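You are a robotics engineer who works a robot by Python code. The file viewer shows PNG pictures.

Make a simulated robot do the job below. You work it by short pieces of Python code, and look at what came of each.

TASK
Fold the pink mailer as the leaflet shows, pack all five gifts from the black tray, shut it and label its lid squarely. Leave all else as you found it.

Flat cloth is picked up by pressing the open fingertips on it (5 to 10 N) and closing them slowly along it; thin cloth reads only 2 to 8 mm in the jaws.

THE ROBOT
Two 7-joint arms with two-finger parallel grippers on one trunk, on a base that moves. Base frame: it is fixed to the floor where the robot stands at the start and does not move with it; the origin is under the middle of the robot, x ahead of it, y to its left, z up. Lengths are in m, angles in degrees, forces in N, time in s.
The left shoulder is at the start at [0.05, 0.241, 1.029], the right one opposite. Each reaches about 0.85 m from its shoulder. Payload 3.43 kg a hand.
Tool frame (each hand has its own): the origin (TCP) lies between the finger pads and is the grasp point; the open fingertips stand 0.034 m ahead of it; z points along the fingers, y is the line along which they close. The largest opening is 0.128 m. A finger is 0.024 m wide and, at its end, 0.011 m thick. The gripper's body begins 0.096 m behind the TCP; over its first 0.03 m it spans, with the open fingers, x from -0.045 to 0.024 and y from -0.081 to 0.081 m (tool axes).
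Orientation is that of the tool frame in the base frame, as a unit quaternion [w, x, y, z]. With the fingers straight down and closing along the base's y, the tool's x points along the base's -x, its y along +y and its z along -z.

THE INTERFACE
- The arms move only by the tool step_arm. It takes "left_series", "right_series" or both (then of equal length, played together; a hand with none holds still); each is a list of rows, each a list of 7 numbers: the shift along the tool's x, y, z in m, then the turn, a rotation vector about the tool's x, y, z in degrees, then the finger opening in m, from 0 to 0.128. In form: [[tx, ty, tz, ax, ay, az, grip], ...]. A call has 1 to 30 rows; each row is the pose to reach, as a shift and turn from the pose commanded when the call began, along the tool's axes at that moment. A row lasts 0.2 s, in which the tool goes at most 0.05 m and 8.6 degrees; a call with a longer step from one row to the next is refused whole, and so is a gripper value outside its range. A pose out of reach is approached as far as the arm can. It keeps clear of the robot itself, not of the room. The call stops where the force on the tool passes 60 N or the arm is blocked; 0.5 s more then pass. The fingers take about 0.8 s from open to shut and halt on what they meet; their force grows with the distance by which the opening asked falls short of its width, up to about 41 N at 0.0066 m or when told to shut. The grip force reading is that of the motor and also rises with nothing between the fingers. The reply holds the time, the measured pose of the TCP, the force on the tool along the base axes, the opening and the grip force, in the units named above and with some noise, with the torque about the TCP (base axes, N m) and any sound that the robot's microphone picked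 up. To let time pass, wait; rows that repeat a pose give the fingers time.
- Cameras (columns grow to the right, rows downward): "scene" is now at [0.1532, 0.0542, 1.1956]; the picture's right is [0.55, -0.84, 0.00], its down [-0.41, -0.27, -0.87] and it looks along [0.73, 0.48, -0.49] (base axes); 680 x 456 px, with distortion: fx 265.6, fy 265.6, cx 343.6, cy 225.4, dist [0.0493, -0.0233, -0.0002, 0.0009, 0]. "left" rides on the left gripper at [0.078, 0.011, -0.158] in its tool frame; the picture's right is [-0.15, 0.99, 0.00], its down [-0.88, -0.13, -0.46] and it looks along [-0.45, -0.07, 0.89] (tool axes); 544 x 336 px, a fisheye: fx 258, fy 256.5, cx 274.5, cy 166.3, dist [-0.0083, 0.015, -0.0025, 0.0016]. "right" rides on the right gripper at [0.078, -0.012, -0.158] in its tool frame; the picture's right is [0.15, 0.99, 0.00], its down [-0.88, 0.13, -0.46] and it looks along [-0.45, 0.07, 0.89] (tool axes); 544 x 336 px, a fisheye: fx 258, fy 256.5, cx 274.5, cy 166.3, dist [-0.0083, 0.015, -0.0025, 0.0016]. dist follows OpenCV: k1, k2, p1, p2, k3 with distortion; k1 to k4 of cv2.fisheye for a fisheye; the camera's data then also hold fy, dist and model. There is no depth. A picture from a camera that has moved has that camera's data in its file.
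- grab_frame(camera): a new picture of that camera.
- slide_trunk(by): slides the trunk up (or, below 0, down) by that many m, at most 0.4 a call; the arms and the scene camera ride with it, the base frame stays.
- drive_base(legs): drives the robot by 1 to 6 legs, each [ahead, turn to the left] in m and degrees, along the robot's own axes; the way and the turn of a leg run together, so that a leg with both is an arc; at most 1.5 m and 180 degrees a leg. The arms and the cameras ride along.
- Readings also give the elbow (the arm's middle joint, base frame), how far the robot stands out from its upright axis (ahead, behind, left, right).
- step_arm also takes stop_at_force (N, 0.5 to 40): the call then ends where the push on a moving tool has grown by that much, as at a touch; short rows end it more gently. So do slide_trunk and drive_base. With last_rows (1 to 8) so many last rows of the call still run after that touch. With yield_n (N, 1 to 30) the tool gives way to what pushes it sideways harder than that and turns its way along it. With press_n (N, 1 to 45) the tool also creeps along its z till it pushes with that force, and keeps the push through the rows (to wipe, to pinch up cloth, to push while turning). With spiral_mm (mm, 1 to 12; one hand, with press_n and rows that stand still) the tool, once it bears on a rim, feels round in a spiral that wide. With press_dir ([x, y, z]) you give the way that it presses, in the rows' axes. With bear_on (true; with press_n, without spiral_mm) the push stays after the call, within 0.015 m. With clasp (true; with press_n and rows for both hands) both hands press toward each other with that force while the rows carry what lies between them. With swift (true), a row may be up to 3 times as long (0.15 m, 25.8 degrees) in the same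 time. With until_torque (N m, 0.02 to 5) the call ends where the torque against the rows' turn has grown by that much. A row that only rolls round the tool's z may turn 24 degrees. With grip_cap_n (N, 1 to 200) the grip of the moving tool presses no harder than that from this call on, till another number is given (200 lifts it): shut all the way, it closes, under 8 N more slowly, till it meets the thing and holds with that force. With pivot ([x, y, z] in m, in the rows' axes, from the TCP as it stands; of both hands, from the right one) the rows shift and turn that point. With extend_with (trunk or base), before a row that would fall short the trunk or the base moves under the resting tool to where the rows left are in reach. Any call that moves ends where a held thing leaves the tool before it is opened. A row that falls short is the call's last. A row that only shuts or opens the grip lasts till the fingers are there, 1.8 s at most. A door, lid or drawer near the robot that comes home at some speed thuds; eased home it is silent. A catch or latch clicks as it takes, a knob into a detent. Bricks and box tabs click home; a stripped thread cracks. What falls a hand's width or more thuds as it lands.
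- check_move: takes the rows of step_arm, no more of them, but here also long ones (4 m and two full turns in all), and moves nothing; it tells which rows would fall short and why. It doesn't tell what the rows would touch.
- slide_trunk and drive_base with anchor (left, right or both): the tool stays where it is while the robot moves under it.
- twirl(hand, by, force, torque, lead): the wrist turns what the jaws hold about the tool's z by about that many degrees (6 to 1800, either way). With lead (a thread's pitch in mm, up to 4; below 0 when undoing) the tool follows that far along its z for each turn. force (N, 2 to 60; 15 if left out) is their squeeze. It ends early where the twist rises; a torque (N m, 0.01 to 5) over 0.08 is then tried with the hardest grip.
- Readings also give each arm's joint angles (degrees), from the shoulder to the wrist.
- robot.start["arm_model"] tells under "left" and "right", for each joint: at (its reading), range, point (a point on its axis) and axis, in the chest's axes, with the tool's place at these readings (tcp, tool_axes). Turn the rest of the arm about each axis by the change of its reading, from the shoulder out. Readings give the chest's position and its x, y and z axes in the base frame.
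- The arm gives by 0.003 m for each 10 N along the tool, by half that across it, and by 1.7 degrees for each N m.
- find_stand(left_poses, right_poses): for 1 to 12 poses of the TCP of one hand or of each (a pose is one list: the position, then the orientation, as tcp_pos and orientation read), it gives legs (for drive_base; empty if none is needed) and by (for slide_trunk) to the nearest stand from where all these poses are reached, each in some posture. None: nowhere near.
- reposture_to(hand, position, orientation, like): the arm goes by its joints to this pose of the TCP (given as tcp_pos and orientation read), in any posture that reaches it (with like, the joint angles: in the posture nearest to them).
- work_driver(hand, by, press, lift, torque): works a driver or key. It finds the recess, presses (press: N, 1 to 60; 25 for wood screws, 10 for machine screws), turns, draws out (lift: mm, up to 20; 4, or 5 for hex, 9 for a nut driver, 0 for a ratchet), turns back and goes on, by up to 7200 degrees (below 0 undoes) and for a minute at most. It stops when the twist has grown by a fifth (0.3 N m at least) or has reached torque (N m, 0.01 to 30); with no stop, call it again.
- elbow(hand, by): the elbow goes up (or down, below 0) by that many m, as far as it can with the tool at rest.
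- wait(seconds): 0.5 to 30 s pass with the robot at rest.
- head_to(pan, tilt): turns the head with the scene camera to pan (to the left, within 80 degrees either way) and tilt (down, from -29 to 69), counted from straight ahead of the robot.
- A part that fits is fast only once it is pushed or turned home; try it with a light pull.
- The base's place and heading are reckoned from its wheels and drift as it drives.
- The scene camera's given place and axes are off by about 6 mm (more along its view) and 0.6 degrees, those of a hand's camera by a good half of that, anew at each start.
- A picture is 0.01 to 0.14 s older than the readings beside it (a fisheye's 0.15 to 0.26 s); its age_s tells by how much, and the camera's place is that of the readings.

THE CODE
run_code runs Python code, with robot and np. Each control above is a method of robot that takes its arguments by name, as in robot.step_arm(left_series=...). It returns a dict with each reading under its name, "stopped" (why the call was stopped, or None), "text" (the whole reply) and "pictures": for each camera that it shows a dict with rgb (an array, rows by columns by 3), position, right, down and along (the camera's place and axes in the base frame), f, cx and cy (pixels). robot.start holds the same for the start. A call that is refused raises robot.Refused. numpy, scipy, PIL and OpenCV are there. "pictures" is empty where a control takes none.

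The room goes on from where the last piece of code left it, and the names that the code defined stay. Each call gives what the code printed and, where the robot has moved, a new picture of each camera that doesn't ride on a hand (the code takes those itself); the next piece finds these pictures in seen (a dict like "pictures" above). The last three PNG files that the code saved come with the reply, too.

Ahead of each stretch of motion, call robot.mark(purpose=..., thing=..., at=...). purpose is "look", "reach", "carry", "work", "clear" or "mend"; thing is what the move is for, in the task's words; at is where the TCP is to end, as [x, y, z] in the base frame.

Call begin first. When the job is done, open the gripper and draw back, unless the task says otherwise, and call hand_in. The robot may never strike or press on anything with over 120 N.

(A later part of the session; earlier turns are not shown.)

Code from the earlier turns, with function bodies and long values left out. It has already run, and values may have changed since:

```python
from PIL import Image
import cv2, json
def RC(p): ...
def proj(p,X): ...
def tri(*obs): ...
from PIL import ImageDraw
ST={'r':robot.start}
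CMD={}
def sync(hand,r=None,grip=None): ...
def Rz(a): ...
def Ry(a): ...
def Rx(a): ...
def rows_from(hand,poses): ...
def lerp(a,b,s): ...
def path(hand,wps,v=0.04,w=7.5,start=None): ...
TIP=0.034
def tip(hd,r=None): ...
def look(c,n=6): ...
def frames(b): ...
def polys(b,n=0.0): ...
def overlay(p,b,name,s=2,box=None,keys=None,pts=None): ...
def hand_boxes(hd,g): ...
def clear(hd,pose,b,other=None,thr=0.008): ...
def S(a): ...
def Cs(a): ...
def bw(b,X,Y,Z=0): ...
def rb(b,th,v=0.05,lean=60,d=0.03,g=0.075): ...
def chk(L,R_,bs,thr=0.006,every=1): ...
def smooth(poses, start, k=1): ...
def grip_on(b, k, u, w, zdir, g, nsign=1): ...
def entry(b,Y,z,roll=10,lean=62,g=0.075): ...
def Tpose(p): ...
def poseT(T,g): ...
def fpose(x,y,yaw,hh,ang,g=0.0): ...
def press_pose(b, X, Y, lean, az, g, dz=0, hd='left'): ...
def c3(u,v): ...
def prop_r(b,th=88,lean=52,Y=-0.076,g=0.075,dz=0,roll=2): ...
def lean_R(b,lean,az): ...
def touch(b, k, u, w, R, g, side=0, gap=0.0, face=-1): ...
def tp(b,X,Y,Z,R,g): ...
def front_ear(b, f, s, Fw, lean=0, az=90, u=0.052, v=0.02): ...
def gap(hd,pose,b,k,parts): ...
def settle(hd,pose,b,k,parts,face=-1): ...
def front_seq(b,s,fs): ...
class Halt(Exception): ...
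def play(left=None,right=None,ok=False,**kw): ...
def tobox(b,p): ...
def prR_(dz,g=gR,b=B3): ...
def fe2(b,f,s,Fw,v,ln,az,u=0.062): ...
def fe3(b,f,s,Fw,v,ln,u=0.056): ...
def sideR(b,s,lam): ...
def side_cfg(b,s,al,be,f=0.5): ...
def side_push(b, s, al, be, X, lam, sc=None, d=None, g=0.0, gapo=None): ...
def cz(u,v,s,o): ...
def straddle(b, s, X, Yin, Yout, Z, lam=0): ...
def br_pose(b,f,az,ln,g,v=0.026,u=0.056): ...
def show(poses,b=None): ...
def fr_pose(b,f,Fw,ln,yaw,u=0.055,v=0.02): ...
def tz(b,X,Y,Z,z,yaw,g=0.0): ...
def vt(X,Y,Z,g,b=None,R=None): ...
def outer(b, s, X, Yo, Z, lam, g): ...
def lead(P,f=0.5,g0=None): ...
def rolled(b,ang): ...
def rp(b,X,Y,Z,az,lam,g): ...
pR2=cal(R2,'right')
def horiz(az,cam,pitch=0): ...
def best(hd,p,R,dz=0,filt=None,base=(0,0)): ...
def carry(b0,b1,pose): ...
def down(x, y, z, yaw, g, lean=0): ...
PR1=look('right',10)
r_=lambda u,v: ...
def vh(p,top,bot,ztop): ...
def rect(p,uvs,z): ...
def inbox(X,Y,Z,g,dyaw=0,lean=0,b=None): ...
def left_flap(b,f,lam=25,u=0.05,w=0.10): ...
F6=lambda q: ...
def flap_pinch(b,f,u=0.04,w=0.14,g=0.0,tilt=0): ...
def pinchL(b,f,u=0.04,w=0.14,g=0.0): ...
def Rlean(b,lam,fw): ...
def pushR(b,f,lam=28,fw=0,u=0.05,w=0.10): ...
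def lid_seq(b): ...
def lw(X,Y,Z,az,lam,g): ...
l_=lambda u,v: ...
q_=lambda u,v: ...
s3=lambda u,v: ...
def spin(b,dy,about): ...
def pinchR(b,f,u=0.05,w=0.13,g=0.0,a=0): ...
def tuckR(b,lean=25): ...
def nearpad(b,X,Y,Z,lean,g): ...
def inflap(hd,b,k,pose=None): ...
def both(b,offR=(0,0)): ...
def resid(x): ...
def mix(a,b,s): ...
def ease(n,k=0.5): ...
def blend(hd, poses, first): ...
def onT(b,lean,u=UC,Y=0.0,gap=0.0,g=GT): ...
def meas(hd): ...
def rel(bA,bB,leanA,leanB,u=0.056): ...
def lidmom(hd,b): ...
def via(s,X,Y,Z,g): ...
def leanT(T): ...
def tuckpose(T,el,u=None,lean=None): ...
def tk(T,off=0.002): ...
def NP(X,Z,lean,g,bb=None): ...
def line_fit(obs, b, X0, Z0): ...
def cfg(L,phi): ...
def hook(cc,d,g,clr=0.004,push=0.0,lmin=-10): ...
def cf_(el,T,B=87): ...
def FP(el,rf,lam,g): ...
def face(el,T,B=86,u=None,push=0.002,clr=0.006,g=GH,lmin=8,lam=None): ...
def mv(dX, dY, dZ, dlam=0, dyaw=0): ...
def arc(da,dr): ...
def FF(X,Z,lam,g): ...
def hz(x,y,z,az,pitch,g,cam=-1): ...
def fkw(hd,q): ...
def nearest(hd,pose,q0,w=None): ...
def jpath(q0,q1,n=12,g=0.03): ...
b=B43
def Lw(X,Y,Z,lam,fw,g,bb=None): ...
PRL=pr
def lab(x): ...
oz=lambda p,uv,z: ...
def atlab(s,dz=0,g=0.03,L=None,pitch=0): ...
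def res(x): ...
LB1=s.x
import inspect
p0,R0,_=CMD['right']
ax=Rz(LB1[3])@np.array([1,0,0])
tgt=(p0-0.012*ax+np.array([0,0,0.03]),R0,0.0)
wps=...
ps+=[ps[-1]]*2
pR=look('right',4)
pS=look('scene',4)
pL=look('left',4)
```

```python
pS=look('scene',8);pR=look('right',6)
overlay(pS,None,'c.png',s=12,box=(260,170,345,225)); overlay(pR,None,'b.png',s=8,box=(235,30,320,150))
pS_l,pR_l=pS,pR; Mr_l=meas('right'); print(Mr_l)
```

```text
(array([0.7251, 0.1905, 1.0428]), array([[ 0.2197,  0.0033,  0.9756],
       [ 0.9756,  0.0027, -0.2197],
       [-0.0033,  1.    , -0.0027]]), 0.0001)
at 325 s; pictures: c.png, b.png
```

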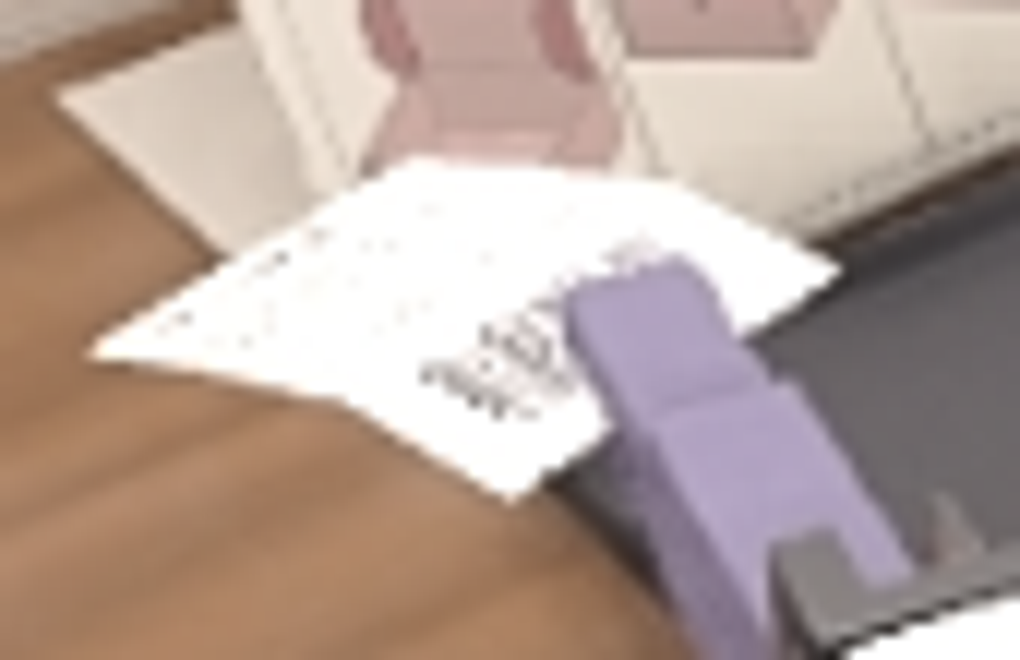

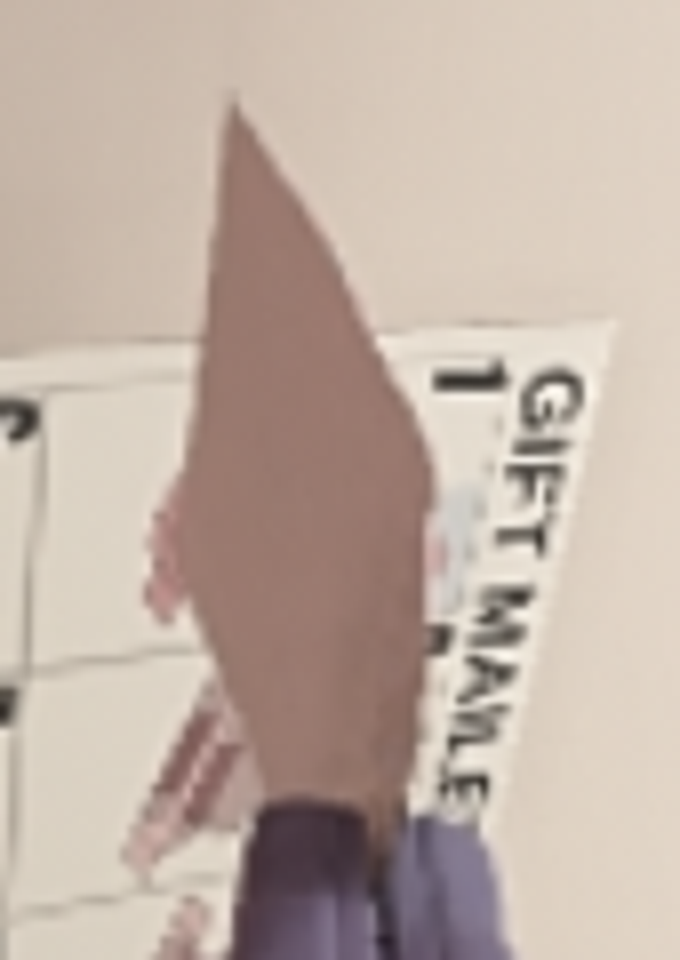

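```python
sc=lambda u,v: cz(u,v,12,(260,170)); rc=lambda u,v: cz(u,v,8,(235,30))
P,R,_=Mr_l
def tool(X): return (np.array(X)-P)@R
FLc,e=tri((pS,sc(85,355)),(pR,rc(232,88))); print('FL',FLc,e,tool(FLc))
FRc,e=tri((pS,sc(415,157)),(pR,rc(178,545))); print('FR',FRc,e,tool(FRc))
KL,e=tri((pS,sc(345,402)),(pR,rc(437,470))); print('KL',KL,e,tool(KL))
for nm,uv in dict(NL=(512,503),NR=(845,268),KL=(345,402),KR=(675,182)).items():
    X=oz(pS,sc(*uv),P[2]); print(nm,X,tool(X))
d=FLc-FRc; print('far edge',np.linalg.norm(d),np.degrees(np.arctan2(d[1],d[0]))-90)
overlay(pS,None,'c.png',s=12,box=(260,170,345,225),pts=np.array([P+R@np.array([sx*0.012,sy*0.011,TIP]) for sx in(-1,1) for sy in (-1,0,1)]))
print(TIP, hand_boxes('right',0.0))
```

```text
FL [0.8355 0.2461 1.0162] [0.0003, 0.0003] [ 0.0786 -0.026   0.0955]
FR [0.8546 0.1722 1.0163] [0.0023, 0.0023] [ 0.0107 -0.0261  0.1304]
KL [0.7656 0.2287 1.0422] [0.0006, 0.0006] [ 0.0462 -0.0004  0.0312]
NL [0.7278 0.2212 1.0428] [ 0.0305  0.0001 -0.0041]
NR [0.7462 0.1453 1.0428] [-0.0394 -0.      0.0305]
KL [0.7652 0.2296 1.0428] [0.0469 0.0002 0.0305]
KR [0.7843 0.1545 1.0428] [-0.0221  0.0001  0.0657]
far edge 0.07633925551432598 14.520287233977243
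0.034 {'f+1': ((-0.0115, 0.0115), (0.0, 0.011), (0.0, 0.034)), 'f+2': ((-0.012, 0.012), (0.0, 0.016), (-0.045, 0.0)), 'f+3': ((-0.012, 0.012), (0.0, 0.018), (-0.096, -0.045)), 'f-1': ((-0.0115, 0.0115), (-0.011, -0.0), (0.0, 0.034)), 'f-2': ((-0.012, 0.012), (-0.016, -0.0), (-0.045, 0.0)), 'f-3': ((-0.012, 0.012), (-0.018, -0.0), (-0.096, -0.045)), 'body': ((-0.023, 0.024), (-0.068, 0.068), (-0.142, -0.096)), 'block': ((-0.045, -0.023), (-0.024, 0.024), (-0.136, -0.102)), 'flange': ((-0.033, 0.033), (-0.033, 0.033), (-0.2, -0.142)), 'wrist': ((-0.036, 0.036), (-0.036, 0.036), (-0.27, -0.2)), 'cam': ((0.067, 0.098), (-0.027, 0.002999999999999999), (-0.184, -0.152)), 'brk': ((0.033, 0.07), (-0.016, 0.0), (-0.18, -0.168))}
at 325 s; pictures: c.png
```

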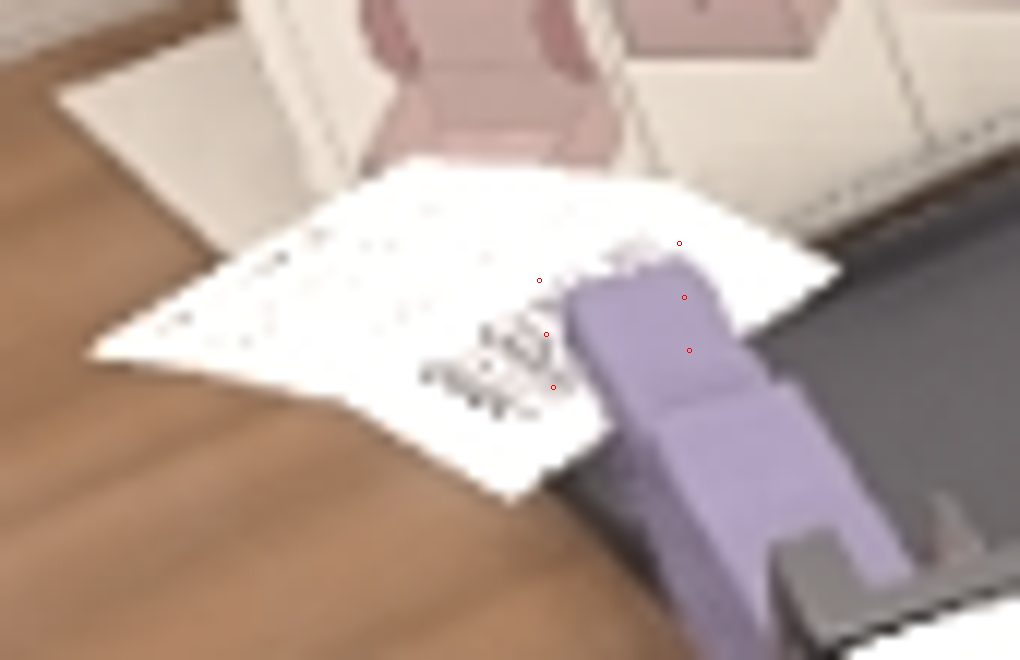

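```python
import glob
pics={k:v for k,v in globals().items() if isinstance(v,dict) and 'rgb' in v and 'position' in v}
LP=np.array([1.0,-0.17,0.93])
for k,v in pics.items():
    try:
        d=LP-v['position']; 
        print(k,v['rgb'].shape,np.round(v['position'],2),round(float(np.linalg.norm(d)),2),np.round(proj(v,LP[None])[0]), round(float(d@v['along']/np.linalg.norm(d)),2))
    except Exception as e: print(k,e)
print(sorted(glob.glob('*.png')))
```

```text
S0 (456, 680, 3) [0.15 0.05 1.2 ] 0.92 [620. 202.] 0.7
S1 (456, 680, 3) [ 0.17 -0.02  1.21] 0.89 [336. 218.] 1.0
S2 (456, 680, 3) [0.41 0.44 1.34] 0.94 [591. 142.] 0.72
pl (336, 544, 3) [0.79 0.56 1.2 ] 0.8 [314. 290.] 0.87
pr (336, 544, 3) [ 0.45 -0.23  0.91] 0.55 [287.  15.] 0.83
S3 (456, 680, 3) [0.41 0.44 1.34] 0.94 [591. 143.] 0.72
L3 (336, 544, 3) [0.76 0.72 1.08] 0.94 [372. 260.] 0.86
R3 (336, 544, 3) [0.64 0.31 1.14] 0.64 [  56. -260.] -0.08
p1 (456, 680, 3) [ 0.15 -0.03  1.22] 0.91 [333. 219.] 1.0
S4 (456, 680, 3) [0.41 0.44 1.34] 0.94 [592. 142.] 0.72
L4 (336, 544, 3) [0.75 0.66 0.99] 0.86 [384. 281.] 0.82
R4 (336, 544, 3) [0.64 0.31 1.14] 0.64 [  56. -261.] -0.08
S5 (456, 680, 3) [0.4  0.43 1.35] 0.95 [581. 145.] 0.74
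R5 (336, 544, 3) [0.64 0.31 1.14] 0.64 [  55. -264.] -0.09
S6 (456, 680, 3) [0.4  0.43 1.35] 0.95 [581. 146.] 0.74
R6 (336, 544, 3) [0.56 0.34 1.09] 0.69 [ 117. -222.] 0.05
S7 (456, 680, 3) [0.4  0.43 1.35] 0.95 [581. 145.] 0.74
R7 (336, 544, 3) [0.65 0.34 1.1 ] 0.64 [ 160. -246.] 0.03
S8 (456, 680, 3) [0.4  0.43 1.35] 0.95 [581. 145.] 0.74
R8 (336, 544, 3) [0.59 0.34 1.1 ] 0.68 [ 134. -227.] 0.06
S9 (456, 680, 3) [0.4  0.43 1.35] 0.95 [581. 145.] 0.74
R9 (336, 544, 3) [0.72 0.17 0.91] 0.44 [-1013.  -105.] -0.66
Sx (456, 680, 3) [0.4  0.43 1.35] 0.95 [581. 146.] 0.74
Rx_ (336, 544, 3) [0.76 0.17 0.91] 0.42 [-2068.  -425.] -0.83
L9 (336, 544, 3) [0.64 0.58 1.05] 0.84 [ 68. 359.] 0.47
Lx (336, 544, 3) [0.7  0.66 1.04] 0.89 [470. 295.] 0.62
PS0 (456, 680, 3) [0.4  0.43 1.35] 0.95 [579. 147.] 0.74
PS1 (456, 680, 3) [0.38 0.39 1.36] 0.94 [364. 149.] 0.96
pR2 (336, 544, 3) [0.48 0.08 1.42] 0.75 [156. 236.] 0.86
PS2 (456, 680, 3) [0.38 0.39 1.36] 0.94 [364. 149.] 0.96
PR1 (336, 544, 3) [0.67 0.02 1.13] 0.43 [125. 287.] 0.73
PR5 (336, 544, 3) [ 0.69 -0.18  1.09] 0.35 [-18. 104.] 0.41
psx (456, 680, 3) [0.38 0.39 1.37] 0.94 [364. 150.] 0.96
PRL (336, 544, 3) [ 0.47 -0.17  1.06] 0.54 [260.  32.] 0.86
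PSL (456, 680, 3) [0.38 0.39 1.36] 0.94 [364. 149.] 0.96
PRL2 (336, 544, 3) [ 0.42 -0.25  0.91] 0.59 [290.  10.] 0.82
pL (336, 544, 3) [0.79 0.56 1.2 ] 0.8 [314. 290.] 0.87
pR (336, 544, 3) [0.59 0.3  1.03] 0.63 [212. 198.] 0.96
pS (456, 680, 3) [0.38 0.39 1.36] 0.94 [364. 149.] 0.96
pS_l (456, 680, 3) [0.38 0.39 1.36] 0.94 [364. 149.] 0.96
pR_l (336, 544, 3) [0.59 0.3  1.03] 0.63 [212. 198.] 0.96
['a.png', 'b.png', 'c.png', 'l.png', 'l0.png', 'l2.png', 'left.png', 'r.png', 'r0.png', 'r1.png', 'r2.png', 'right.png', 's.png', 's0.png', 's1.png', 's2.png', 'scene.png']
at 325 s; pictures: none, as the robot has not moved
```

```python
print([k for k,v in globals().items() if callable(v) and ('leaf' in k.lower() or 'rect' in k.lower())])
overlay(PR1,None,'a.png',s=2); overlay(pR2,None,'b.png',s=2); overlay(PRL,None,'c.png',s=2)
```

```text
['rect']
at 325 s; pictures: a.png, b.png, c.png
```

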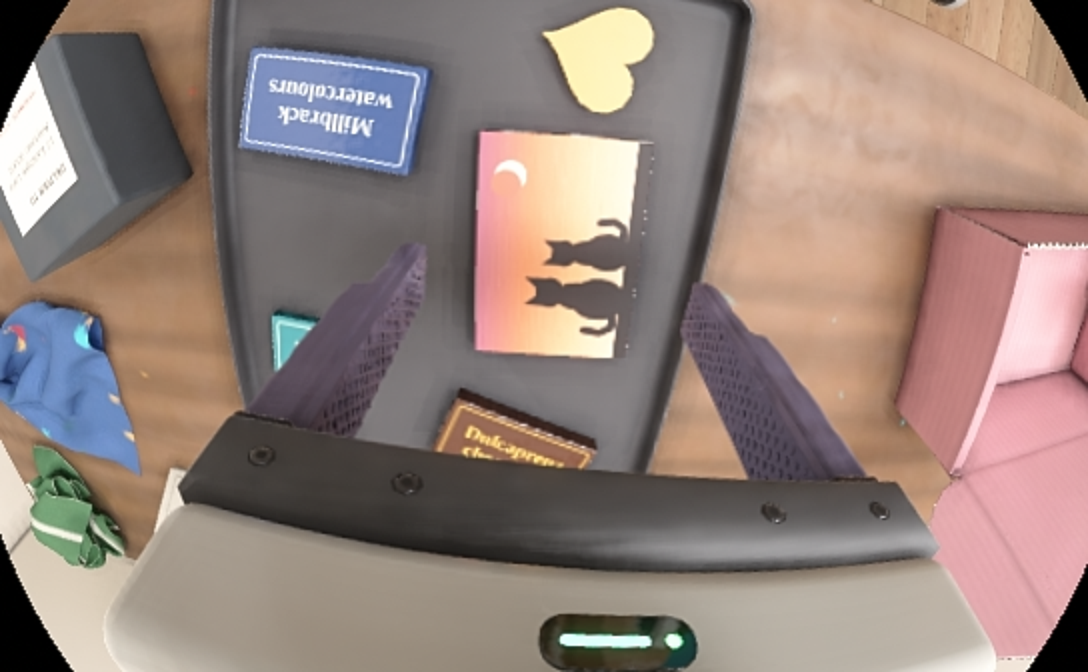

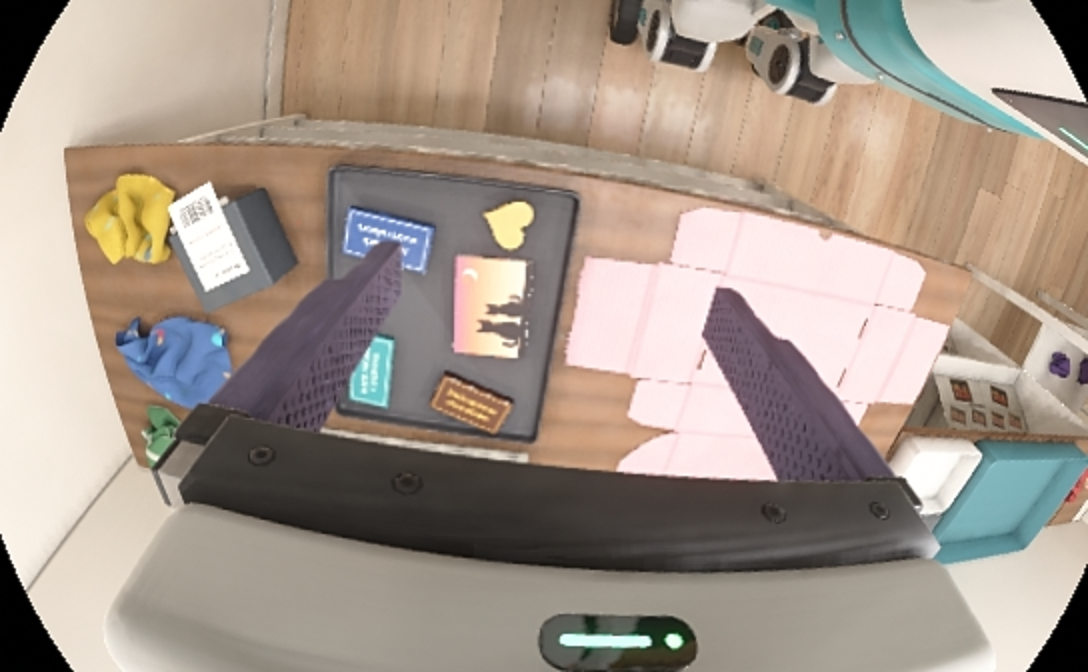

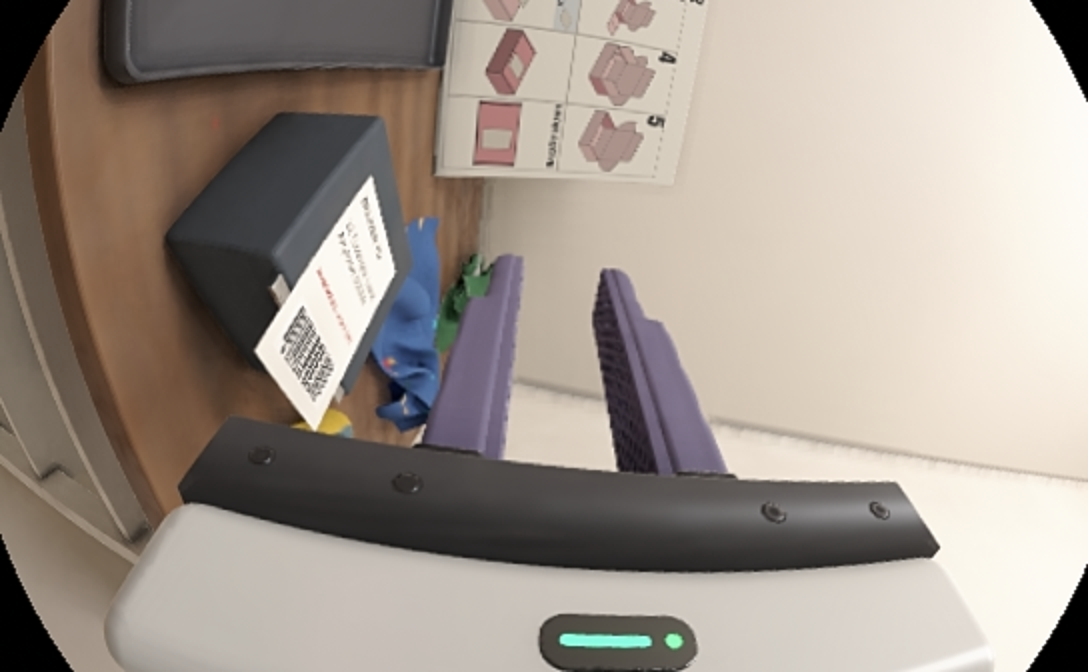

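```python
I=Image.fromarray(PRL['rgb']).crop((220,8,290,92)).resize((70*12,84*12),Image.LANCZOS).rotate(90,expand=True); I.save('a.png')
```

```text
at 325 s; pictures: a.png
```

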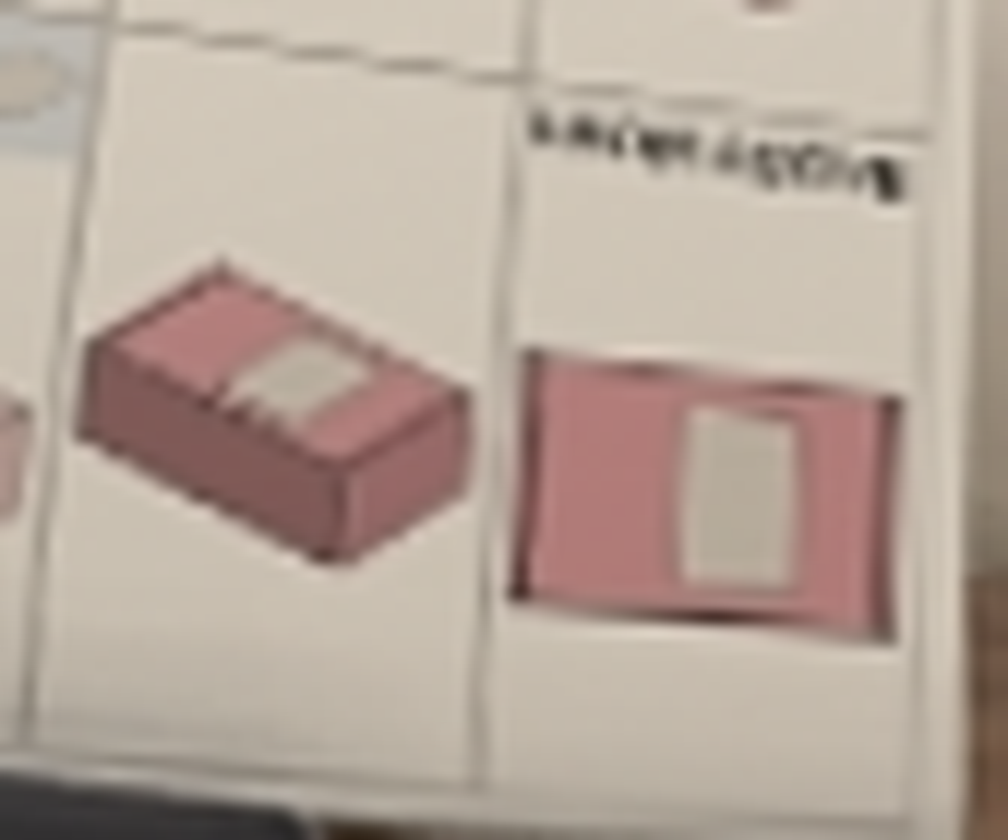

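```python
TH=26.5; NM=np.array([-0.0045,0,0.0132])
def labpose(Xn,Yn,Hn,phi,g=0.0,dyaw=0,bb=None,roll=0):
    # label's near-edge middle at box (Xn,Yn), Hn above the lid; label pitched down by phi
    bb=bb or b
    Rl=Rz(bb['yaw']+dyaw)@Ry(phi)@Rx(roll)      # columns u,v,n
    Tl=np.array([[S(TH),0,Cs(TH)],[Cs(TH),0,-S(TH)],[0,1,0]]).T
    R=Rl@Tl.T
    N=bw(bb,Xn,Yn,ZL+Hn)
    return (N-R@NM,R,g)
ZL=0.084
print(Ry(10)@np.array([1,0,0]))
hov=labpose(-0.046,-0.0215,0.060,8); fin=labpose(-0.053,-0.0215,0.0165,8)
print(hov,fin,np.linalg.det(hov[1]))
print(clear('right',hov,b,CMD['left'],0.02),clear('right',fin,b,CMD['left'],0.02))
print([np.round(tobox(b,q),4) for q in polys(b)['lid']])
mid=labpose(-0.046,-0.10,0.075,6)
ps=path('right',[mid],v=0.03); ps+=path('right',[hov],v=0.015,start=ps[-1]); ps=smooth(ps,CMD['right'],2)
print(len(ps)); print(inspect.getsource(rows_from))
for q in ps: print(np.round(q[0],3),clear('right',q,b,CMD['left'],0.02))
print(robot.check_move(right_series=rows_from(CMD['right'],ps+[fin]))['text'])
```

```text
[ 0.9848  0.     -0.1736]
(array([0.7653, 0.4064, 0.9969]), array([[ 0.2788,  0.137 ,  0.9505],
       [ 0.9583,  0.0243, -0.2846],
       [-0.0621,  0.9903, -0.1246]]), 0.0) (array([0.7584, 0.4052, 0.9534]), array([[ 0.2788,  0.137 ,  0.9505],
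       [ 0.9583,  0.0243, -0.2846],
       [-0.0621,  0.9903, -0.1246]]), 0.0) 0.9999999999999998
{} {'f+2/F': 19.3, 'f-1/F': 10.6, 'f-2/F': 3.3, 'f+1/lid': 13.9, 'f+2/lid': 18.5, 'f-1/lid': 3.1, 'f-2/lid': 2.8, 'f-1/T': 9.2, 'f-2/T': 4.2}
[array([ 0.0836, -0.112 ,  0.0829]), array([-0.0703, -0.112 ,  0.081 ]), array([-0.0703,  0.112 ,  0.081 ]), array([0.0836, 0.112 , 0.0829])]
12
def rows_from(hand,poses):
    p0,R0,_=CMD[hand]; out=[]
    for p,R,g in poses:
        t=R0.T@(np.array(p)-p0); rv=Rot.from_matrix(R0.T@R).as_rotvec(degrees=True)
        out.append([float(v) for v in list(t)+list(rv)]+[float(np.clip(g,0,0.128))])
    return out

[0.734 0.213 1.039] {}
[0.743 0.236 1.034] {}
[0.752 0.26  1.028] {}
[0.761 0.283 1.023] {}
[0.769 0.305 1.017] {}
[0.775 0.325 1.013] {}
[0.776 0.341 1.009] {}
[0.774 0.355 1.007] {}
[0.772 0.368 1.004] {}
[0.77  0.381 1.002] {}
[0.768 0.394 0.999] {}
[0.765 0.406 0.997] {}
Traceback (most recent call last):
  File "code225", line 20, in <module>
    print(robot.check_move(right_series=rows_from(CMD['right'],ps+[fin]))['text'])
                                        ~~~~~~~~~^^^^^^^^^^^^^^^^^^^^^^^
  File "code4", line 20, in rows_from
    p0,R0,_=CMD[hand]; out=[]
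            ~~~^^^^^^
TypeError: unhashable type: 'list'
at 325 s; pictures: none, as the robot has not moved
```

```python
print(robot.check_move(right_series=rows_from('right',ps+[fin]))['text'])
robot.mark(purpose='carry',thing='label',at=[float(v) for v in hov[0]])
r=play(right=ps+[hov]*2,ok=True)
pR=look('right',6);pS=look('scene',6);pL=look('left',6)
overlay(pR,None,'b.png',s=2); overlay(pS,None,'c.png',s=5,box=(95,190,295,380)); overlay(pL,None,'a.png',s=3,box=(60,0,400,260))
```

```text
every row is in reach
  right pos [0.7637 0.4082 0.9924] F [-0.2, 0.3, 0.3] T [0.01, -0.02, 0.01] w 0.0001 ff 34.0 err [-1.6  1.8 -4.5] 0.2
  > left_mean force: [0.03, -0.02, 0.03]
  > right_mean force: [-0.34, 0.35, 0.08]
  > right joints allow a turn about the tool's z of: [0.0, -170.0]
  > stops so far: 1, the hardest at 63 N
at 328 s; pictures: scene, b.png, c.png, a.png
```

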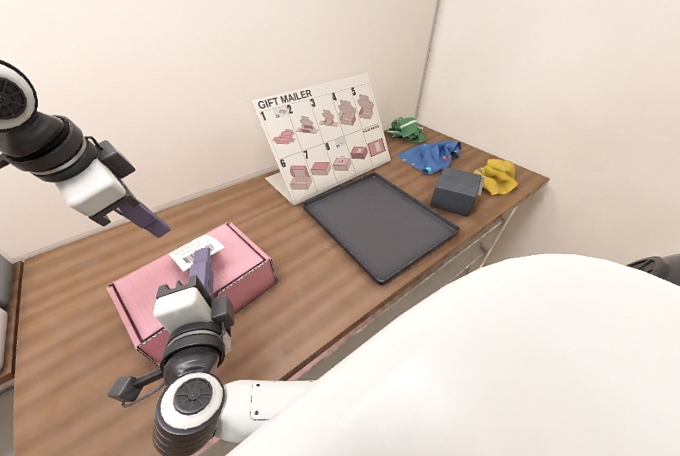

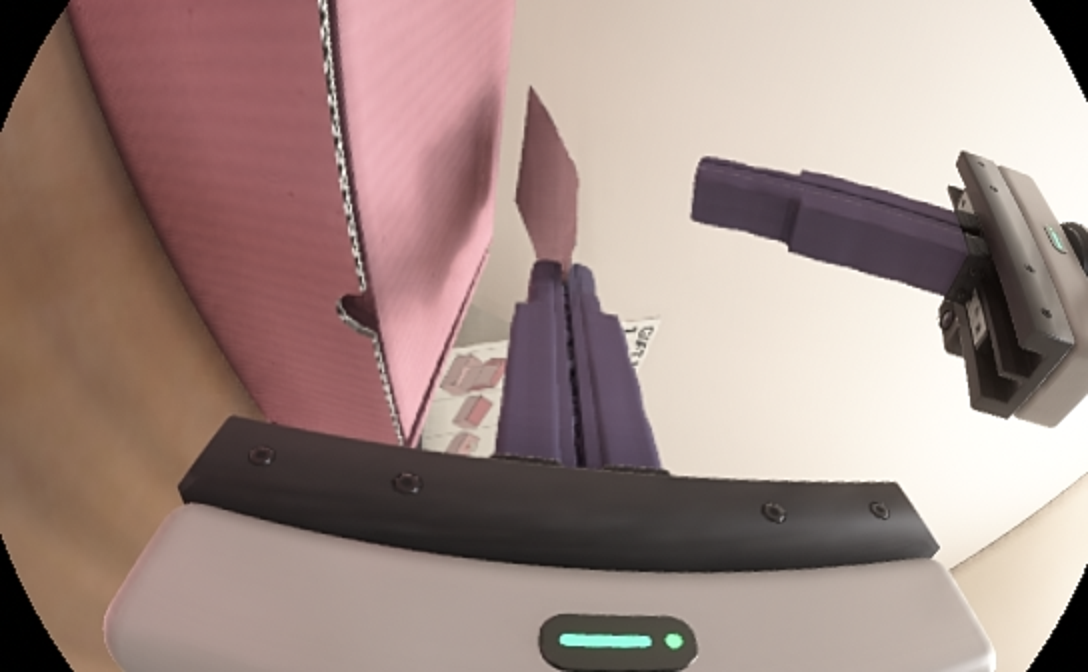

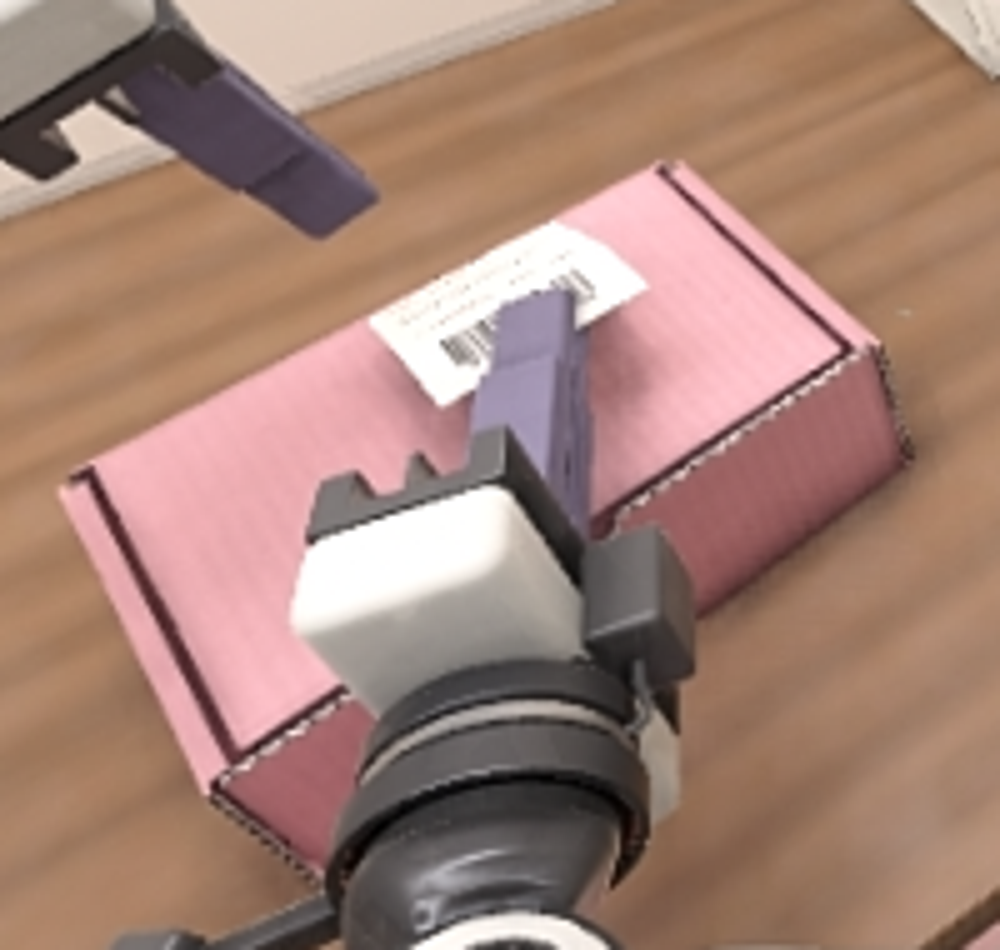

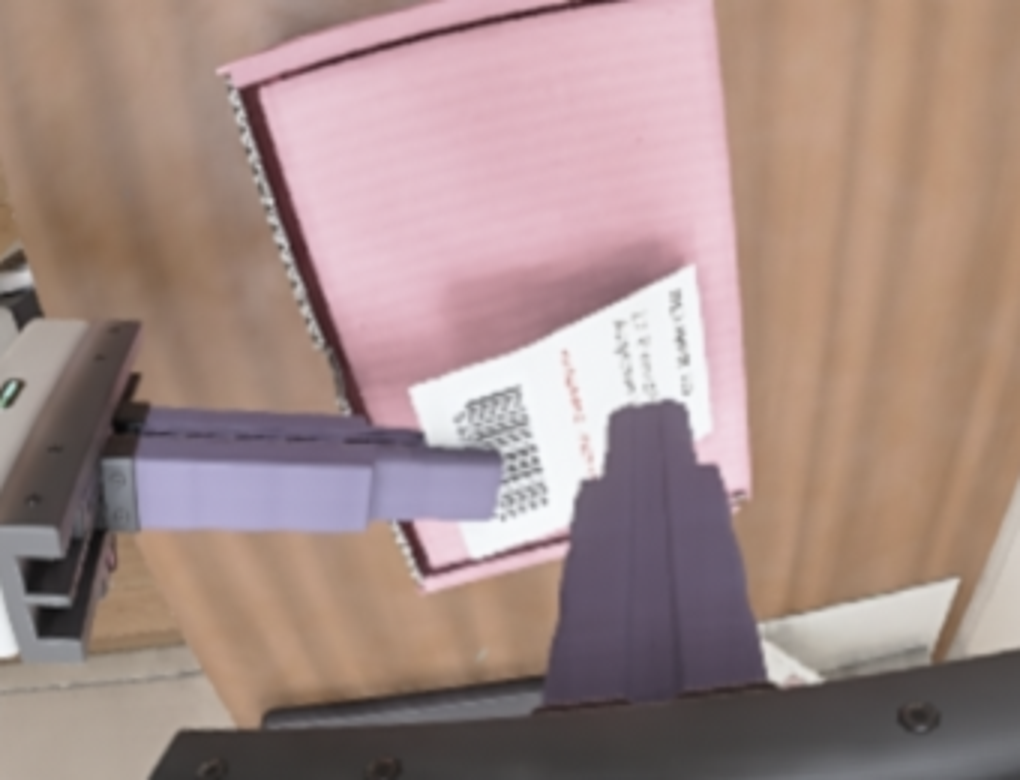

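```python
def bortho(p,Z,name=None,xr=(-0.10,0.10),yr=(-0.14,0.14),res=0.00025,bb=None,marks=()):
    bb=bb or b
    xs=np.arange(xr[1],xr[0],-res); ys=np.arange(yr[1],yr[0],-res)
    X,Y=np.meshgrid(xs,ys,indexing='ij')
    pts=np.stack([X,Y,np.full_like(X,Z)],-1).reshape(-1,3)@Rz(bb['yaw']).T+bw(bb,0,0,0)
    uv=proj(p,pts).reshape(X.shape+(2,)).astype(np.float32)
    im=cv2.remap(p['rgb'],uv[...,0],uv[...,1],cv2.INTER_CUBIC)
    if name:
        I=Image.fromarray(im); d=ImageDraw.Draw(I)
        for x in np.arange(np.ceil(xr[0]/.02)*.02,xr[1],.02):
            v=(xr[1]-x)/res; d.text((2,v-5),'%.0f'%(x*1000),fill=(0,0,255))
            for y in np.arange(np.ceil(yr[0]/.02)*.02,yr[1],.02):
                u=(yr[1]-y)/res; d.line([(u-2,v),(u+2,v)],fill=(0,0,255)); d.line([(u,v-2),(u,v+2)],fill=(0,0,255))
        for y in np.arange(np.ceil(yr[0]/.02)*.02,yr[1],.02): d.text(((yr[1]-y)/res-8,2),'%.0f'%(y*1000),fill=(0,0,255))
        I.save(name)
    return im
print(bw(b,0,0,0))
bortho(pL,0.0835,'a.png'); bortho(pS,0.0835,'c.png')
overlay(pL,None,'b.png',s=8,box=(185,75,315,200))
pLh,pSh,pRh=pL,pS,pR; Mh=meas('right')
```

```text
[0.8181 0.4276 0.8515]
at 328 s; pictures: a.png, c.png, b.png
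```

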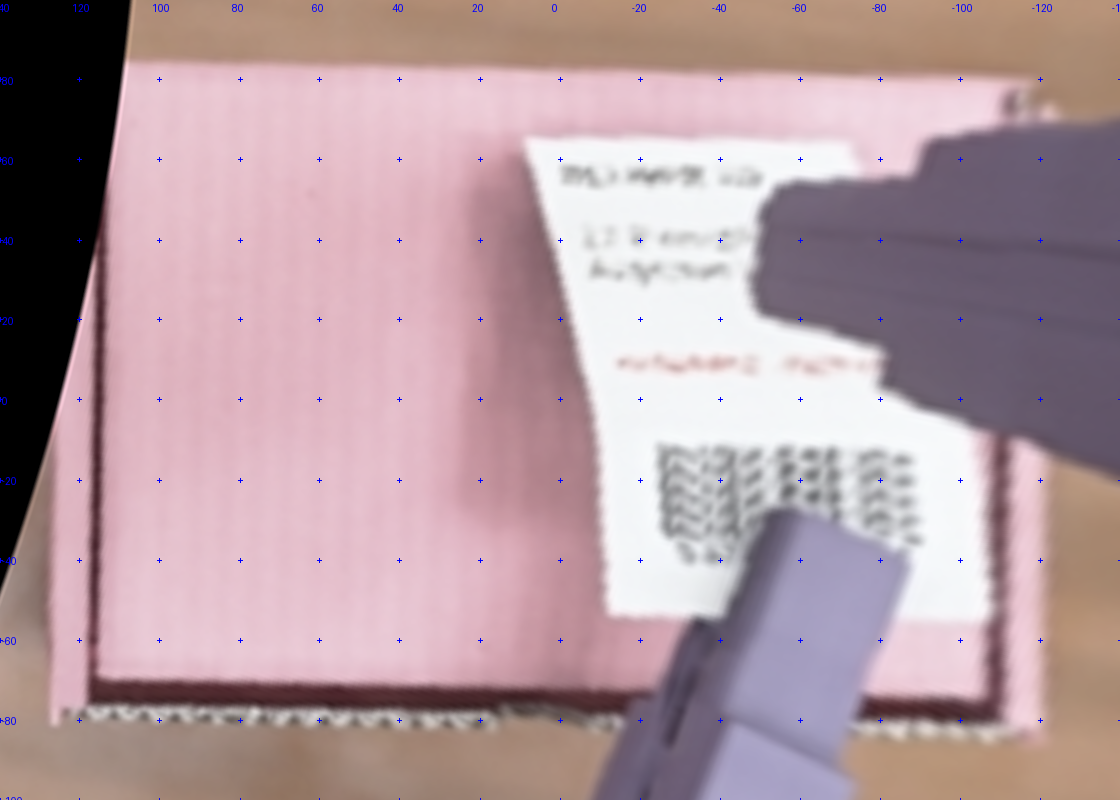

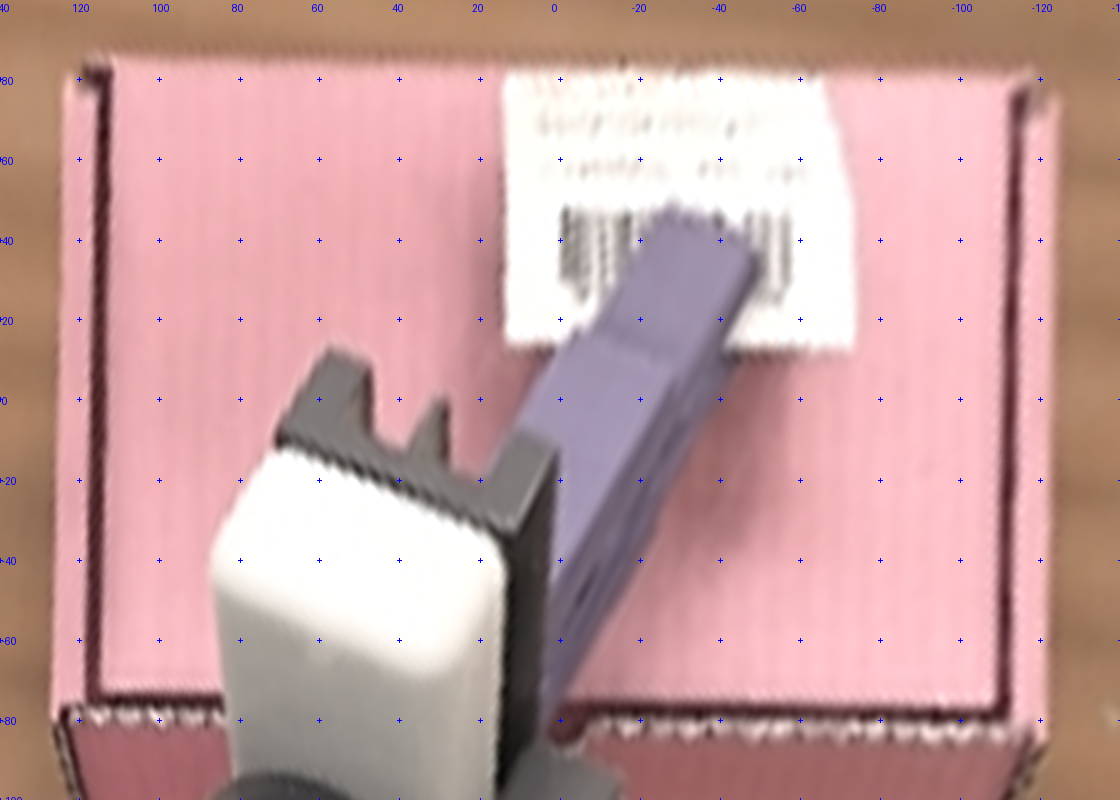

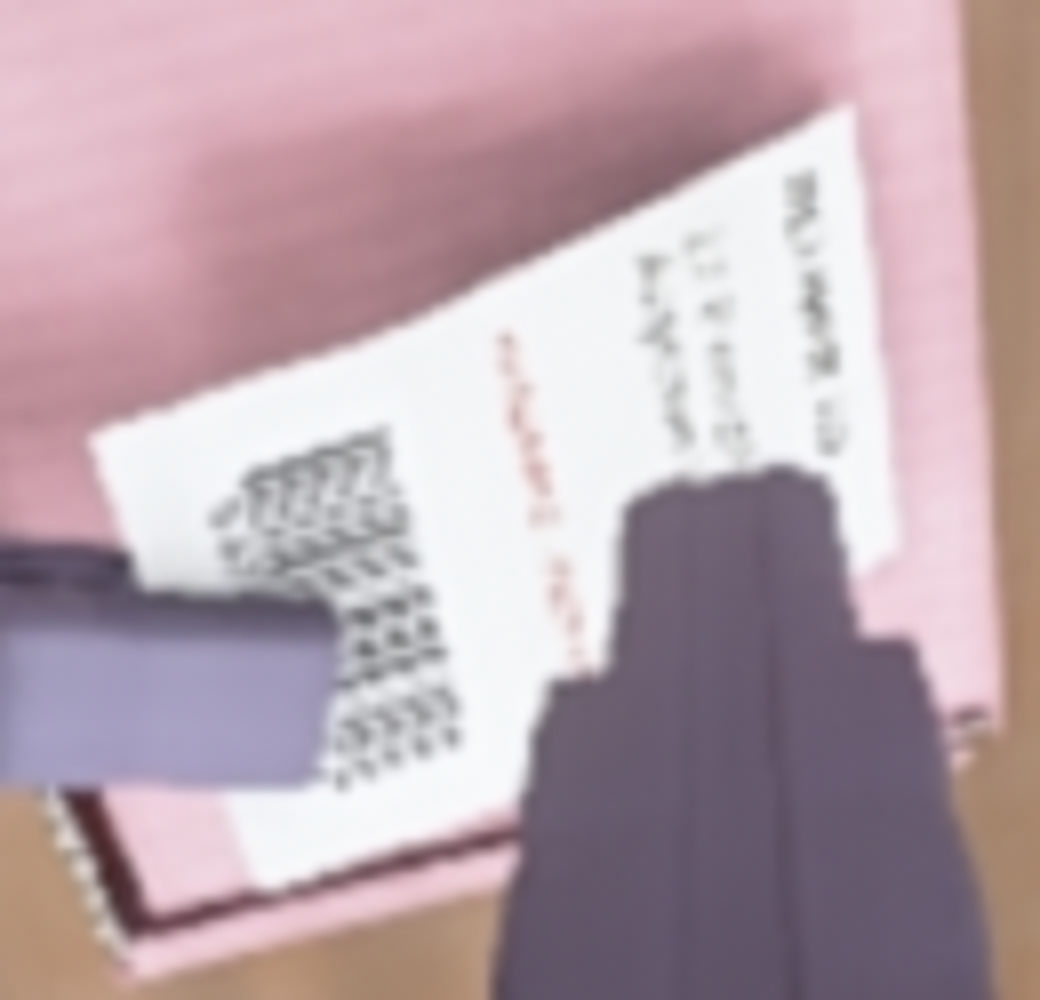

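```python
sync('right',ST['r'],grip=0.0); sync('left',ST['r'],grip=0.0)
b=dict(b); B43=dict(b); b['yaw']=9.05
c=bw(B43,-0.0015,0.002,0); b['x'],b['y']=c[0],c[1]; B44=dict(b)
P0,R0,_=CMD['right']; N0=tobox(b,P0+R0@NM); print('near mid',N0,N0[2]-ZL)
def rp(dX,dY,H,g=0.0): return (P0+Rz(b['yaw'])@np.array([dX,dY,ZL+H-N0[2]]),R0,g)
seq=[(0.0005,0.001,0.050),(0.001,0.002,0.045),(0.001,0.002,0.040),(-0.001,0.002,0.035),(-0.003,0.002,0.030),(-0.0042,0.002,0.026),(-0.005,0.002,0.022),(-0.0057,0.002,0.019),(-0.006,0.002,0.017)]
rs=[rp(*s_) for s_ in seq]
print(clear('right',rs[-1],b,None,0.008))
lh=Lw(0.040,-0.0215,ZL+0.03,4,4,0.0)
ls=[lerp(CMD['left'],lh,(i+1)/len(rs)) for i in range(len(rs))]
print(clear('left',lh,b,rs[-1],0.02))
lp=Lw(0.040,-0.0215,ZL-0.003,2,2,0.0)
print(robot.check_move(left_series=rows_from('left',ls+[lp]),right_series=rows_from('right',rs+[rs[-1]]))['text'])
print(ST['r']['left_joints'] if 'left_joints' in ST['r'] else [k for k in ST['r'] if 'joint' in k])
bortho(pL,0.0835,'a.png')
```

```text
near mid [-0.0454 -0.0223  0.1395] 0.055519919230145945
{'f-2/F': 4.0, 'f-1/lid': 3.6, 'f-2/lid': 3.4, 'f-2/T': 4.9}
{}
every row is in reach
['left_joint angles', 'right_joint angles', "right joints allow a turn about the tool's z of"]
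at 328 s; pictures: scene, a.png
```

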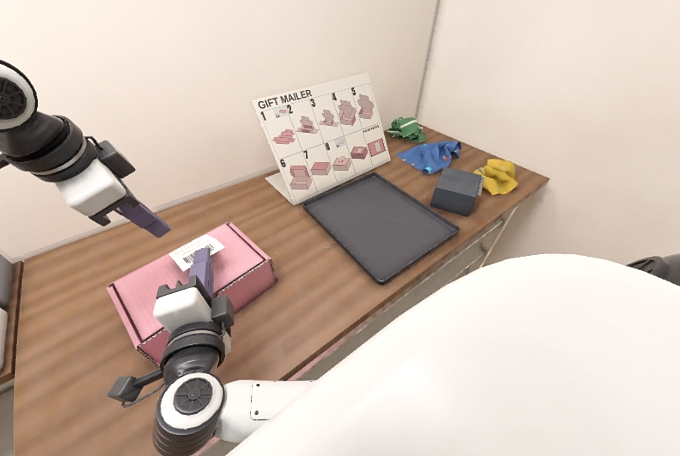

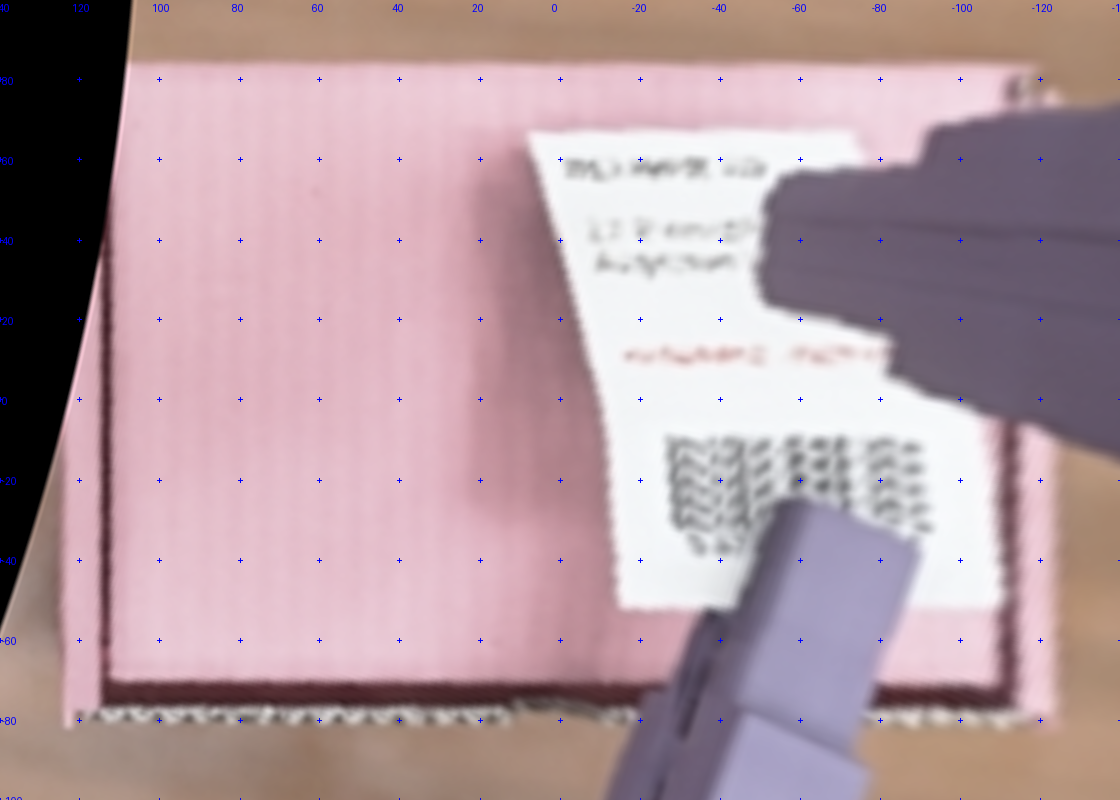

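```python
lh=Lw(0.043,-0.0215,ZL+0.03,4,4,0.0)
ls=[lerp(CMD['left'],lh,(i+1)/len(rs)) for i in range(len(rs))]
robot.mark(purpose='carry',thing='label',at=[float(v) for v in rs[-1][0]])
r=play(left=ls+[ls[-1]]*2,right=rs+[rs[-1]]*2,ok=True,stop_at_force=3)
pR=look('right',6);pS=look('scene',6);pL=look('left',6)
overlay(pR,None,'b.png',s=2); bortho(pS,0.0835,'c.png'); bortho(pL,0.0835,'a.png')
P,R,_=meas('right'); print(tobox(b,P+R@NM)-[0,0,ZL], tobox(b,tip('left')))
```

```text
left pos [0.8587 0.4192 0.9976] F [-0.6, -0.4, 0.6] T [0.0, 0.01, 0.03] w 0.0 ff 17.2 err [-0.7  2.4 -1.7] 0.4
  right pos [0.76   0.4064 0.955 ] F [0.6, -0.4, -0.1] T [0.02, 0.02, 0.01] w 0.0001 ff 33.5 err [ 2.5 -2.8  1.1] 0.2
  > left_mean force: [0.21, -0.13, 0.17]
  > right_mean force: [-0.2, -0.1, -0.22]
  > left joints allow a turn about the tool's z of: [130.0, -210.0]
  > right joints allow a turn about the tool's z of: [0.0, -180.0]
  > stops so far: 1, the hardest at 63 N
[-0.0493 -0.0235  0.0181] [ 0.0426 -0.0191  0.1123]
at 332 s; pictures: scene, b.png, c.png, a.png
```

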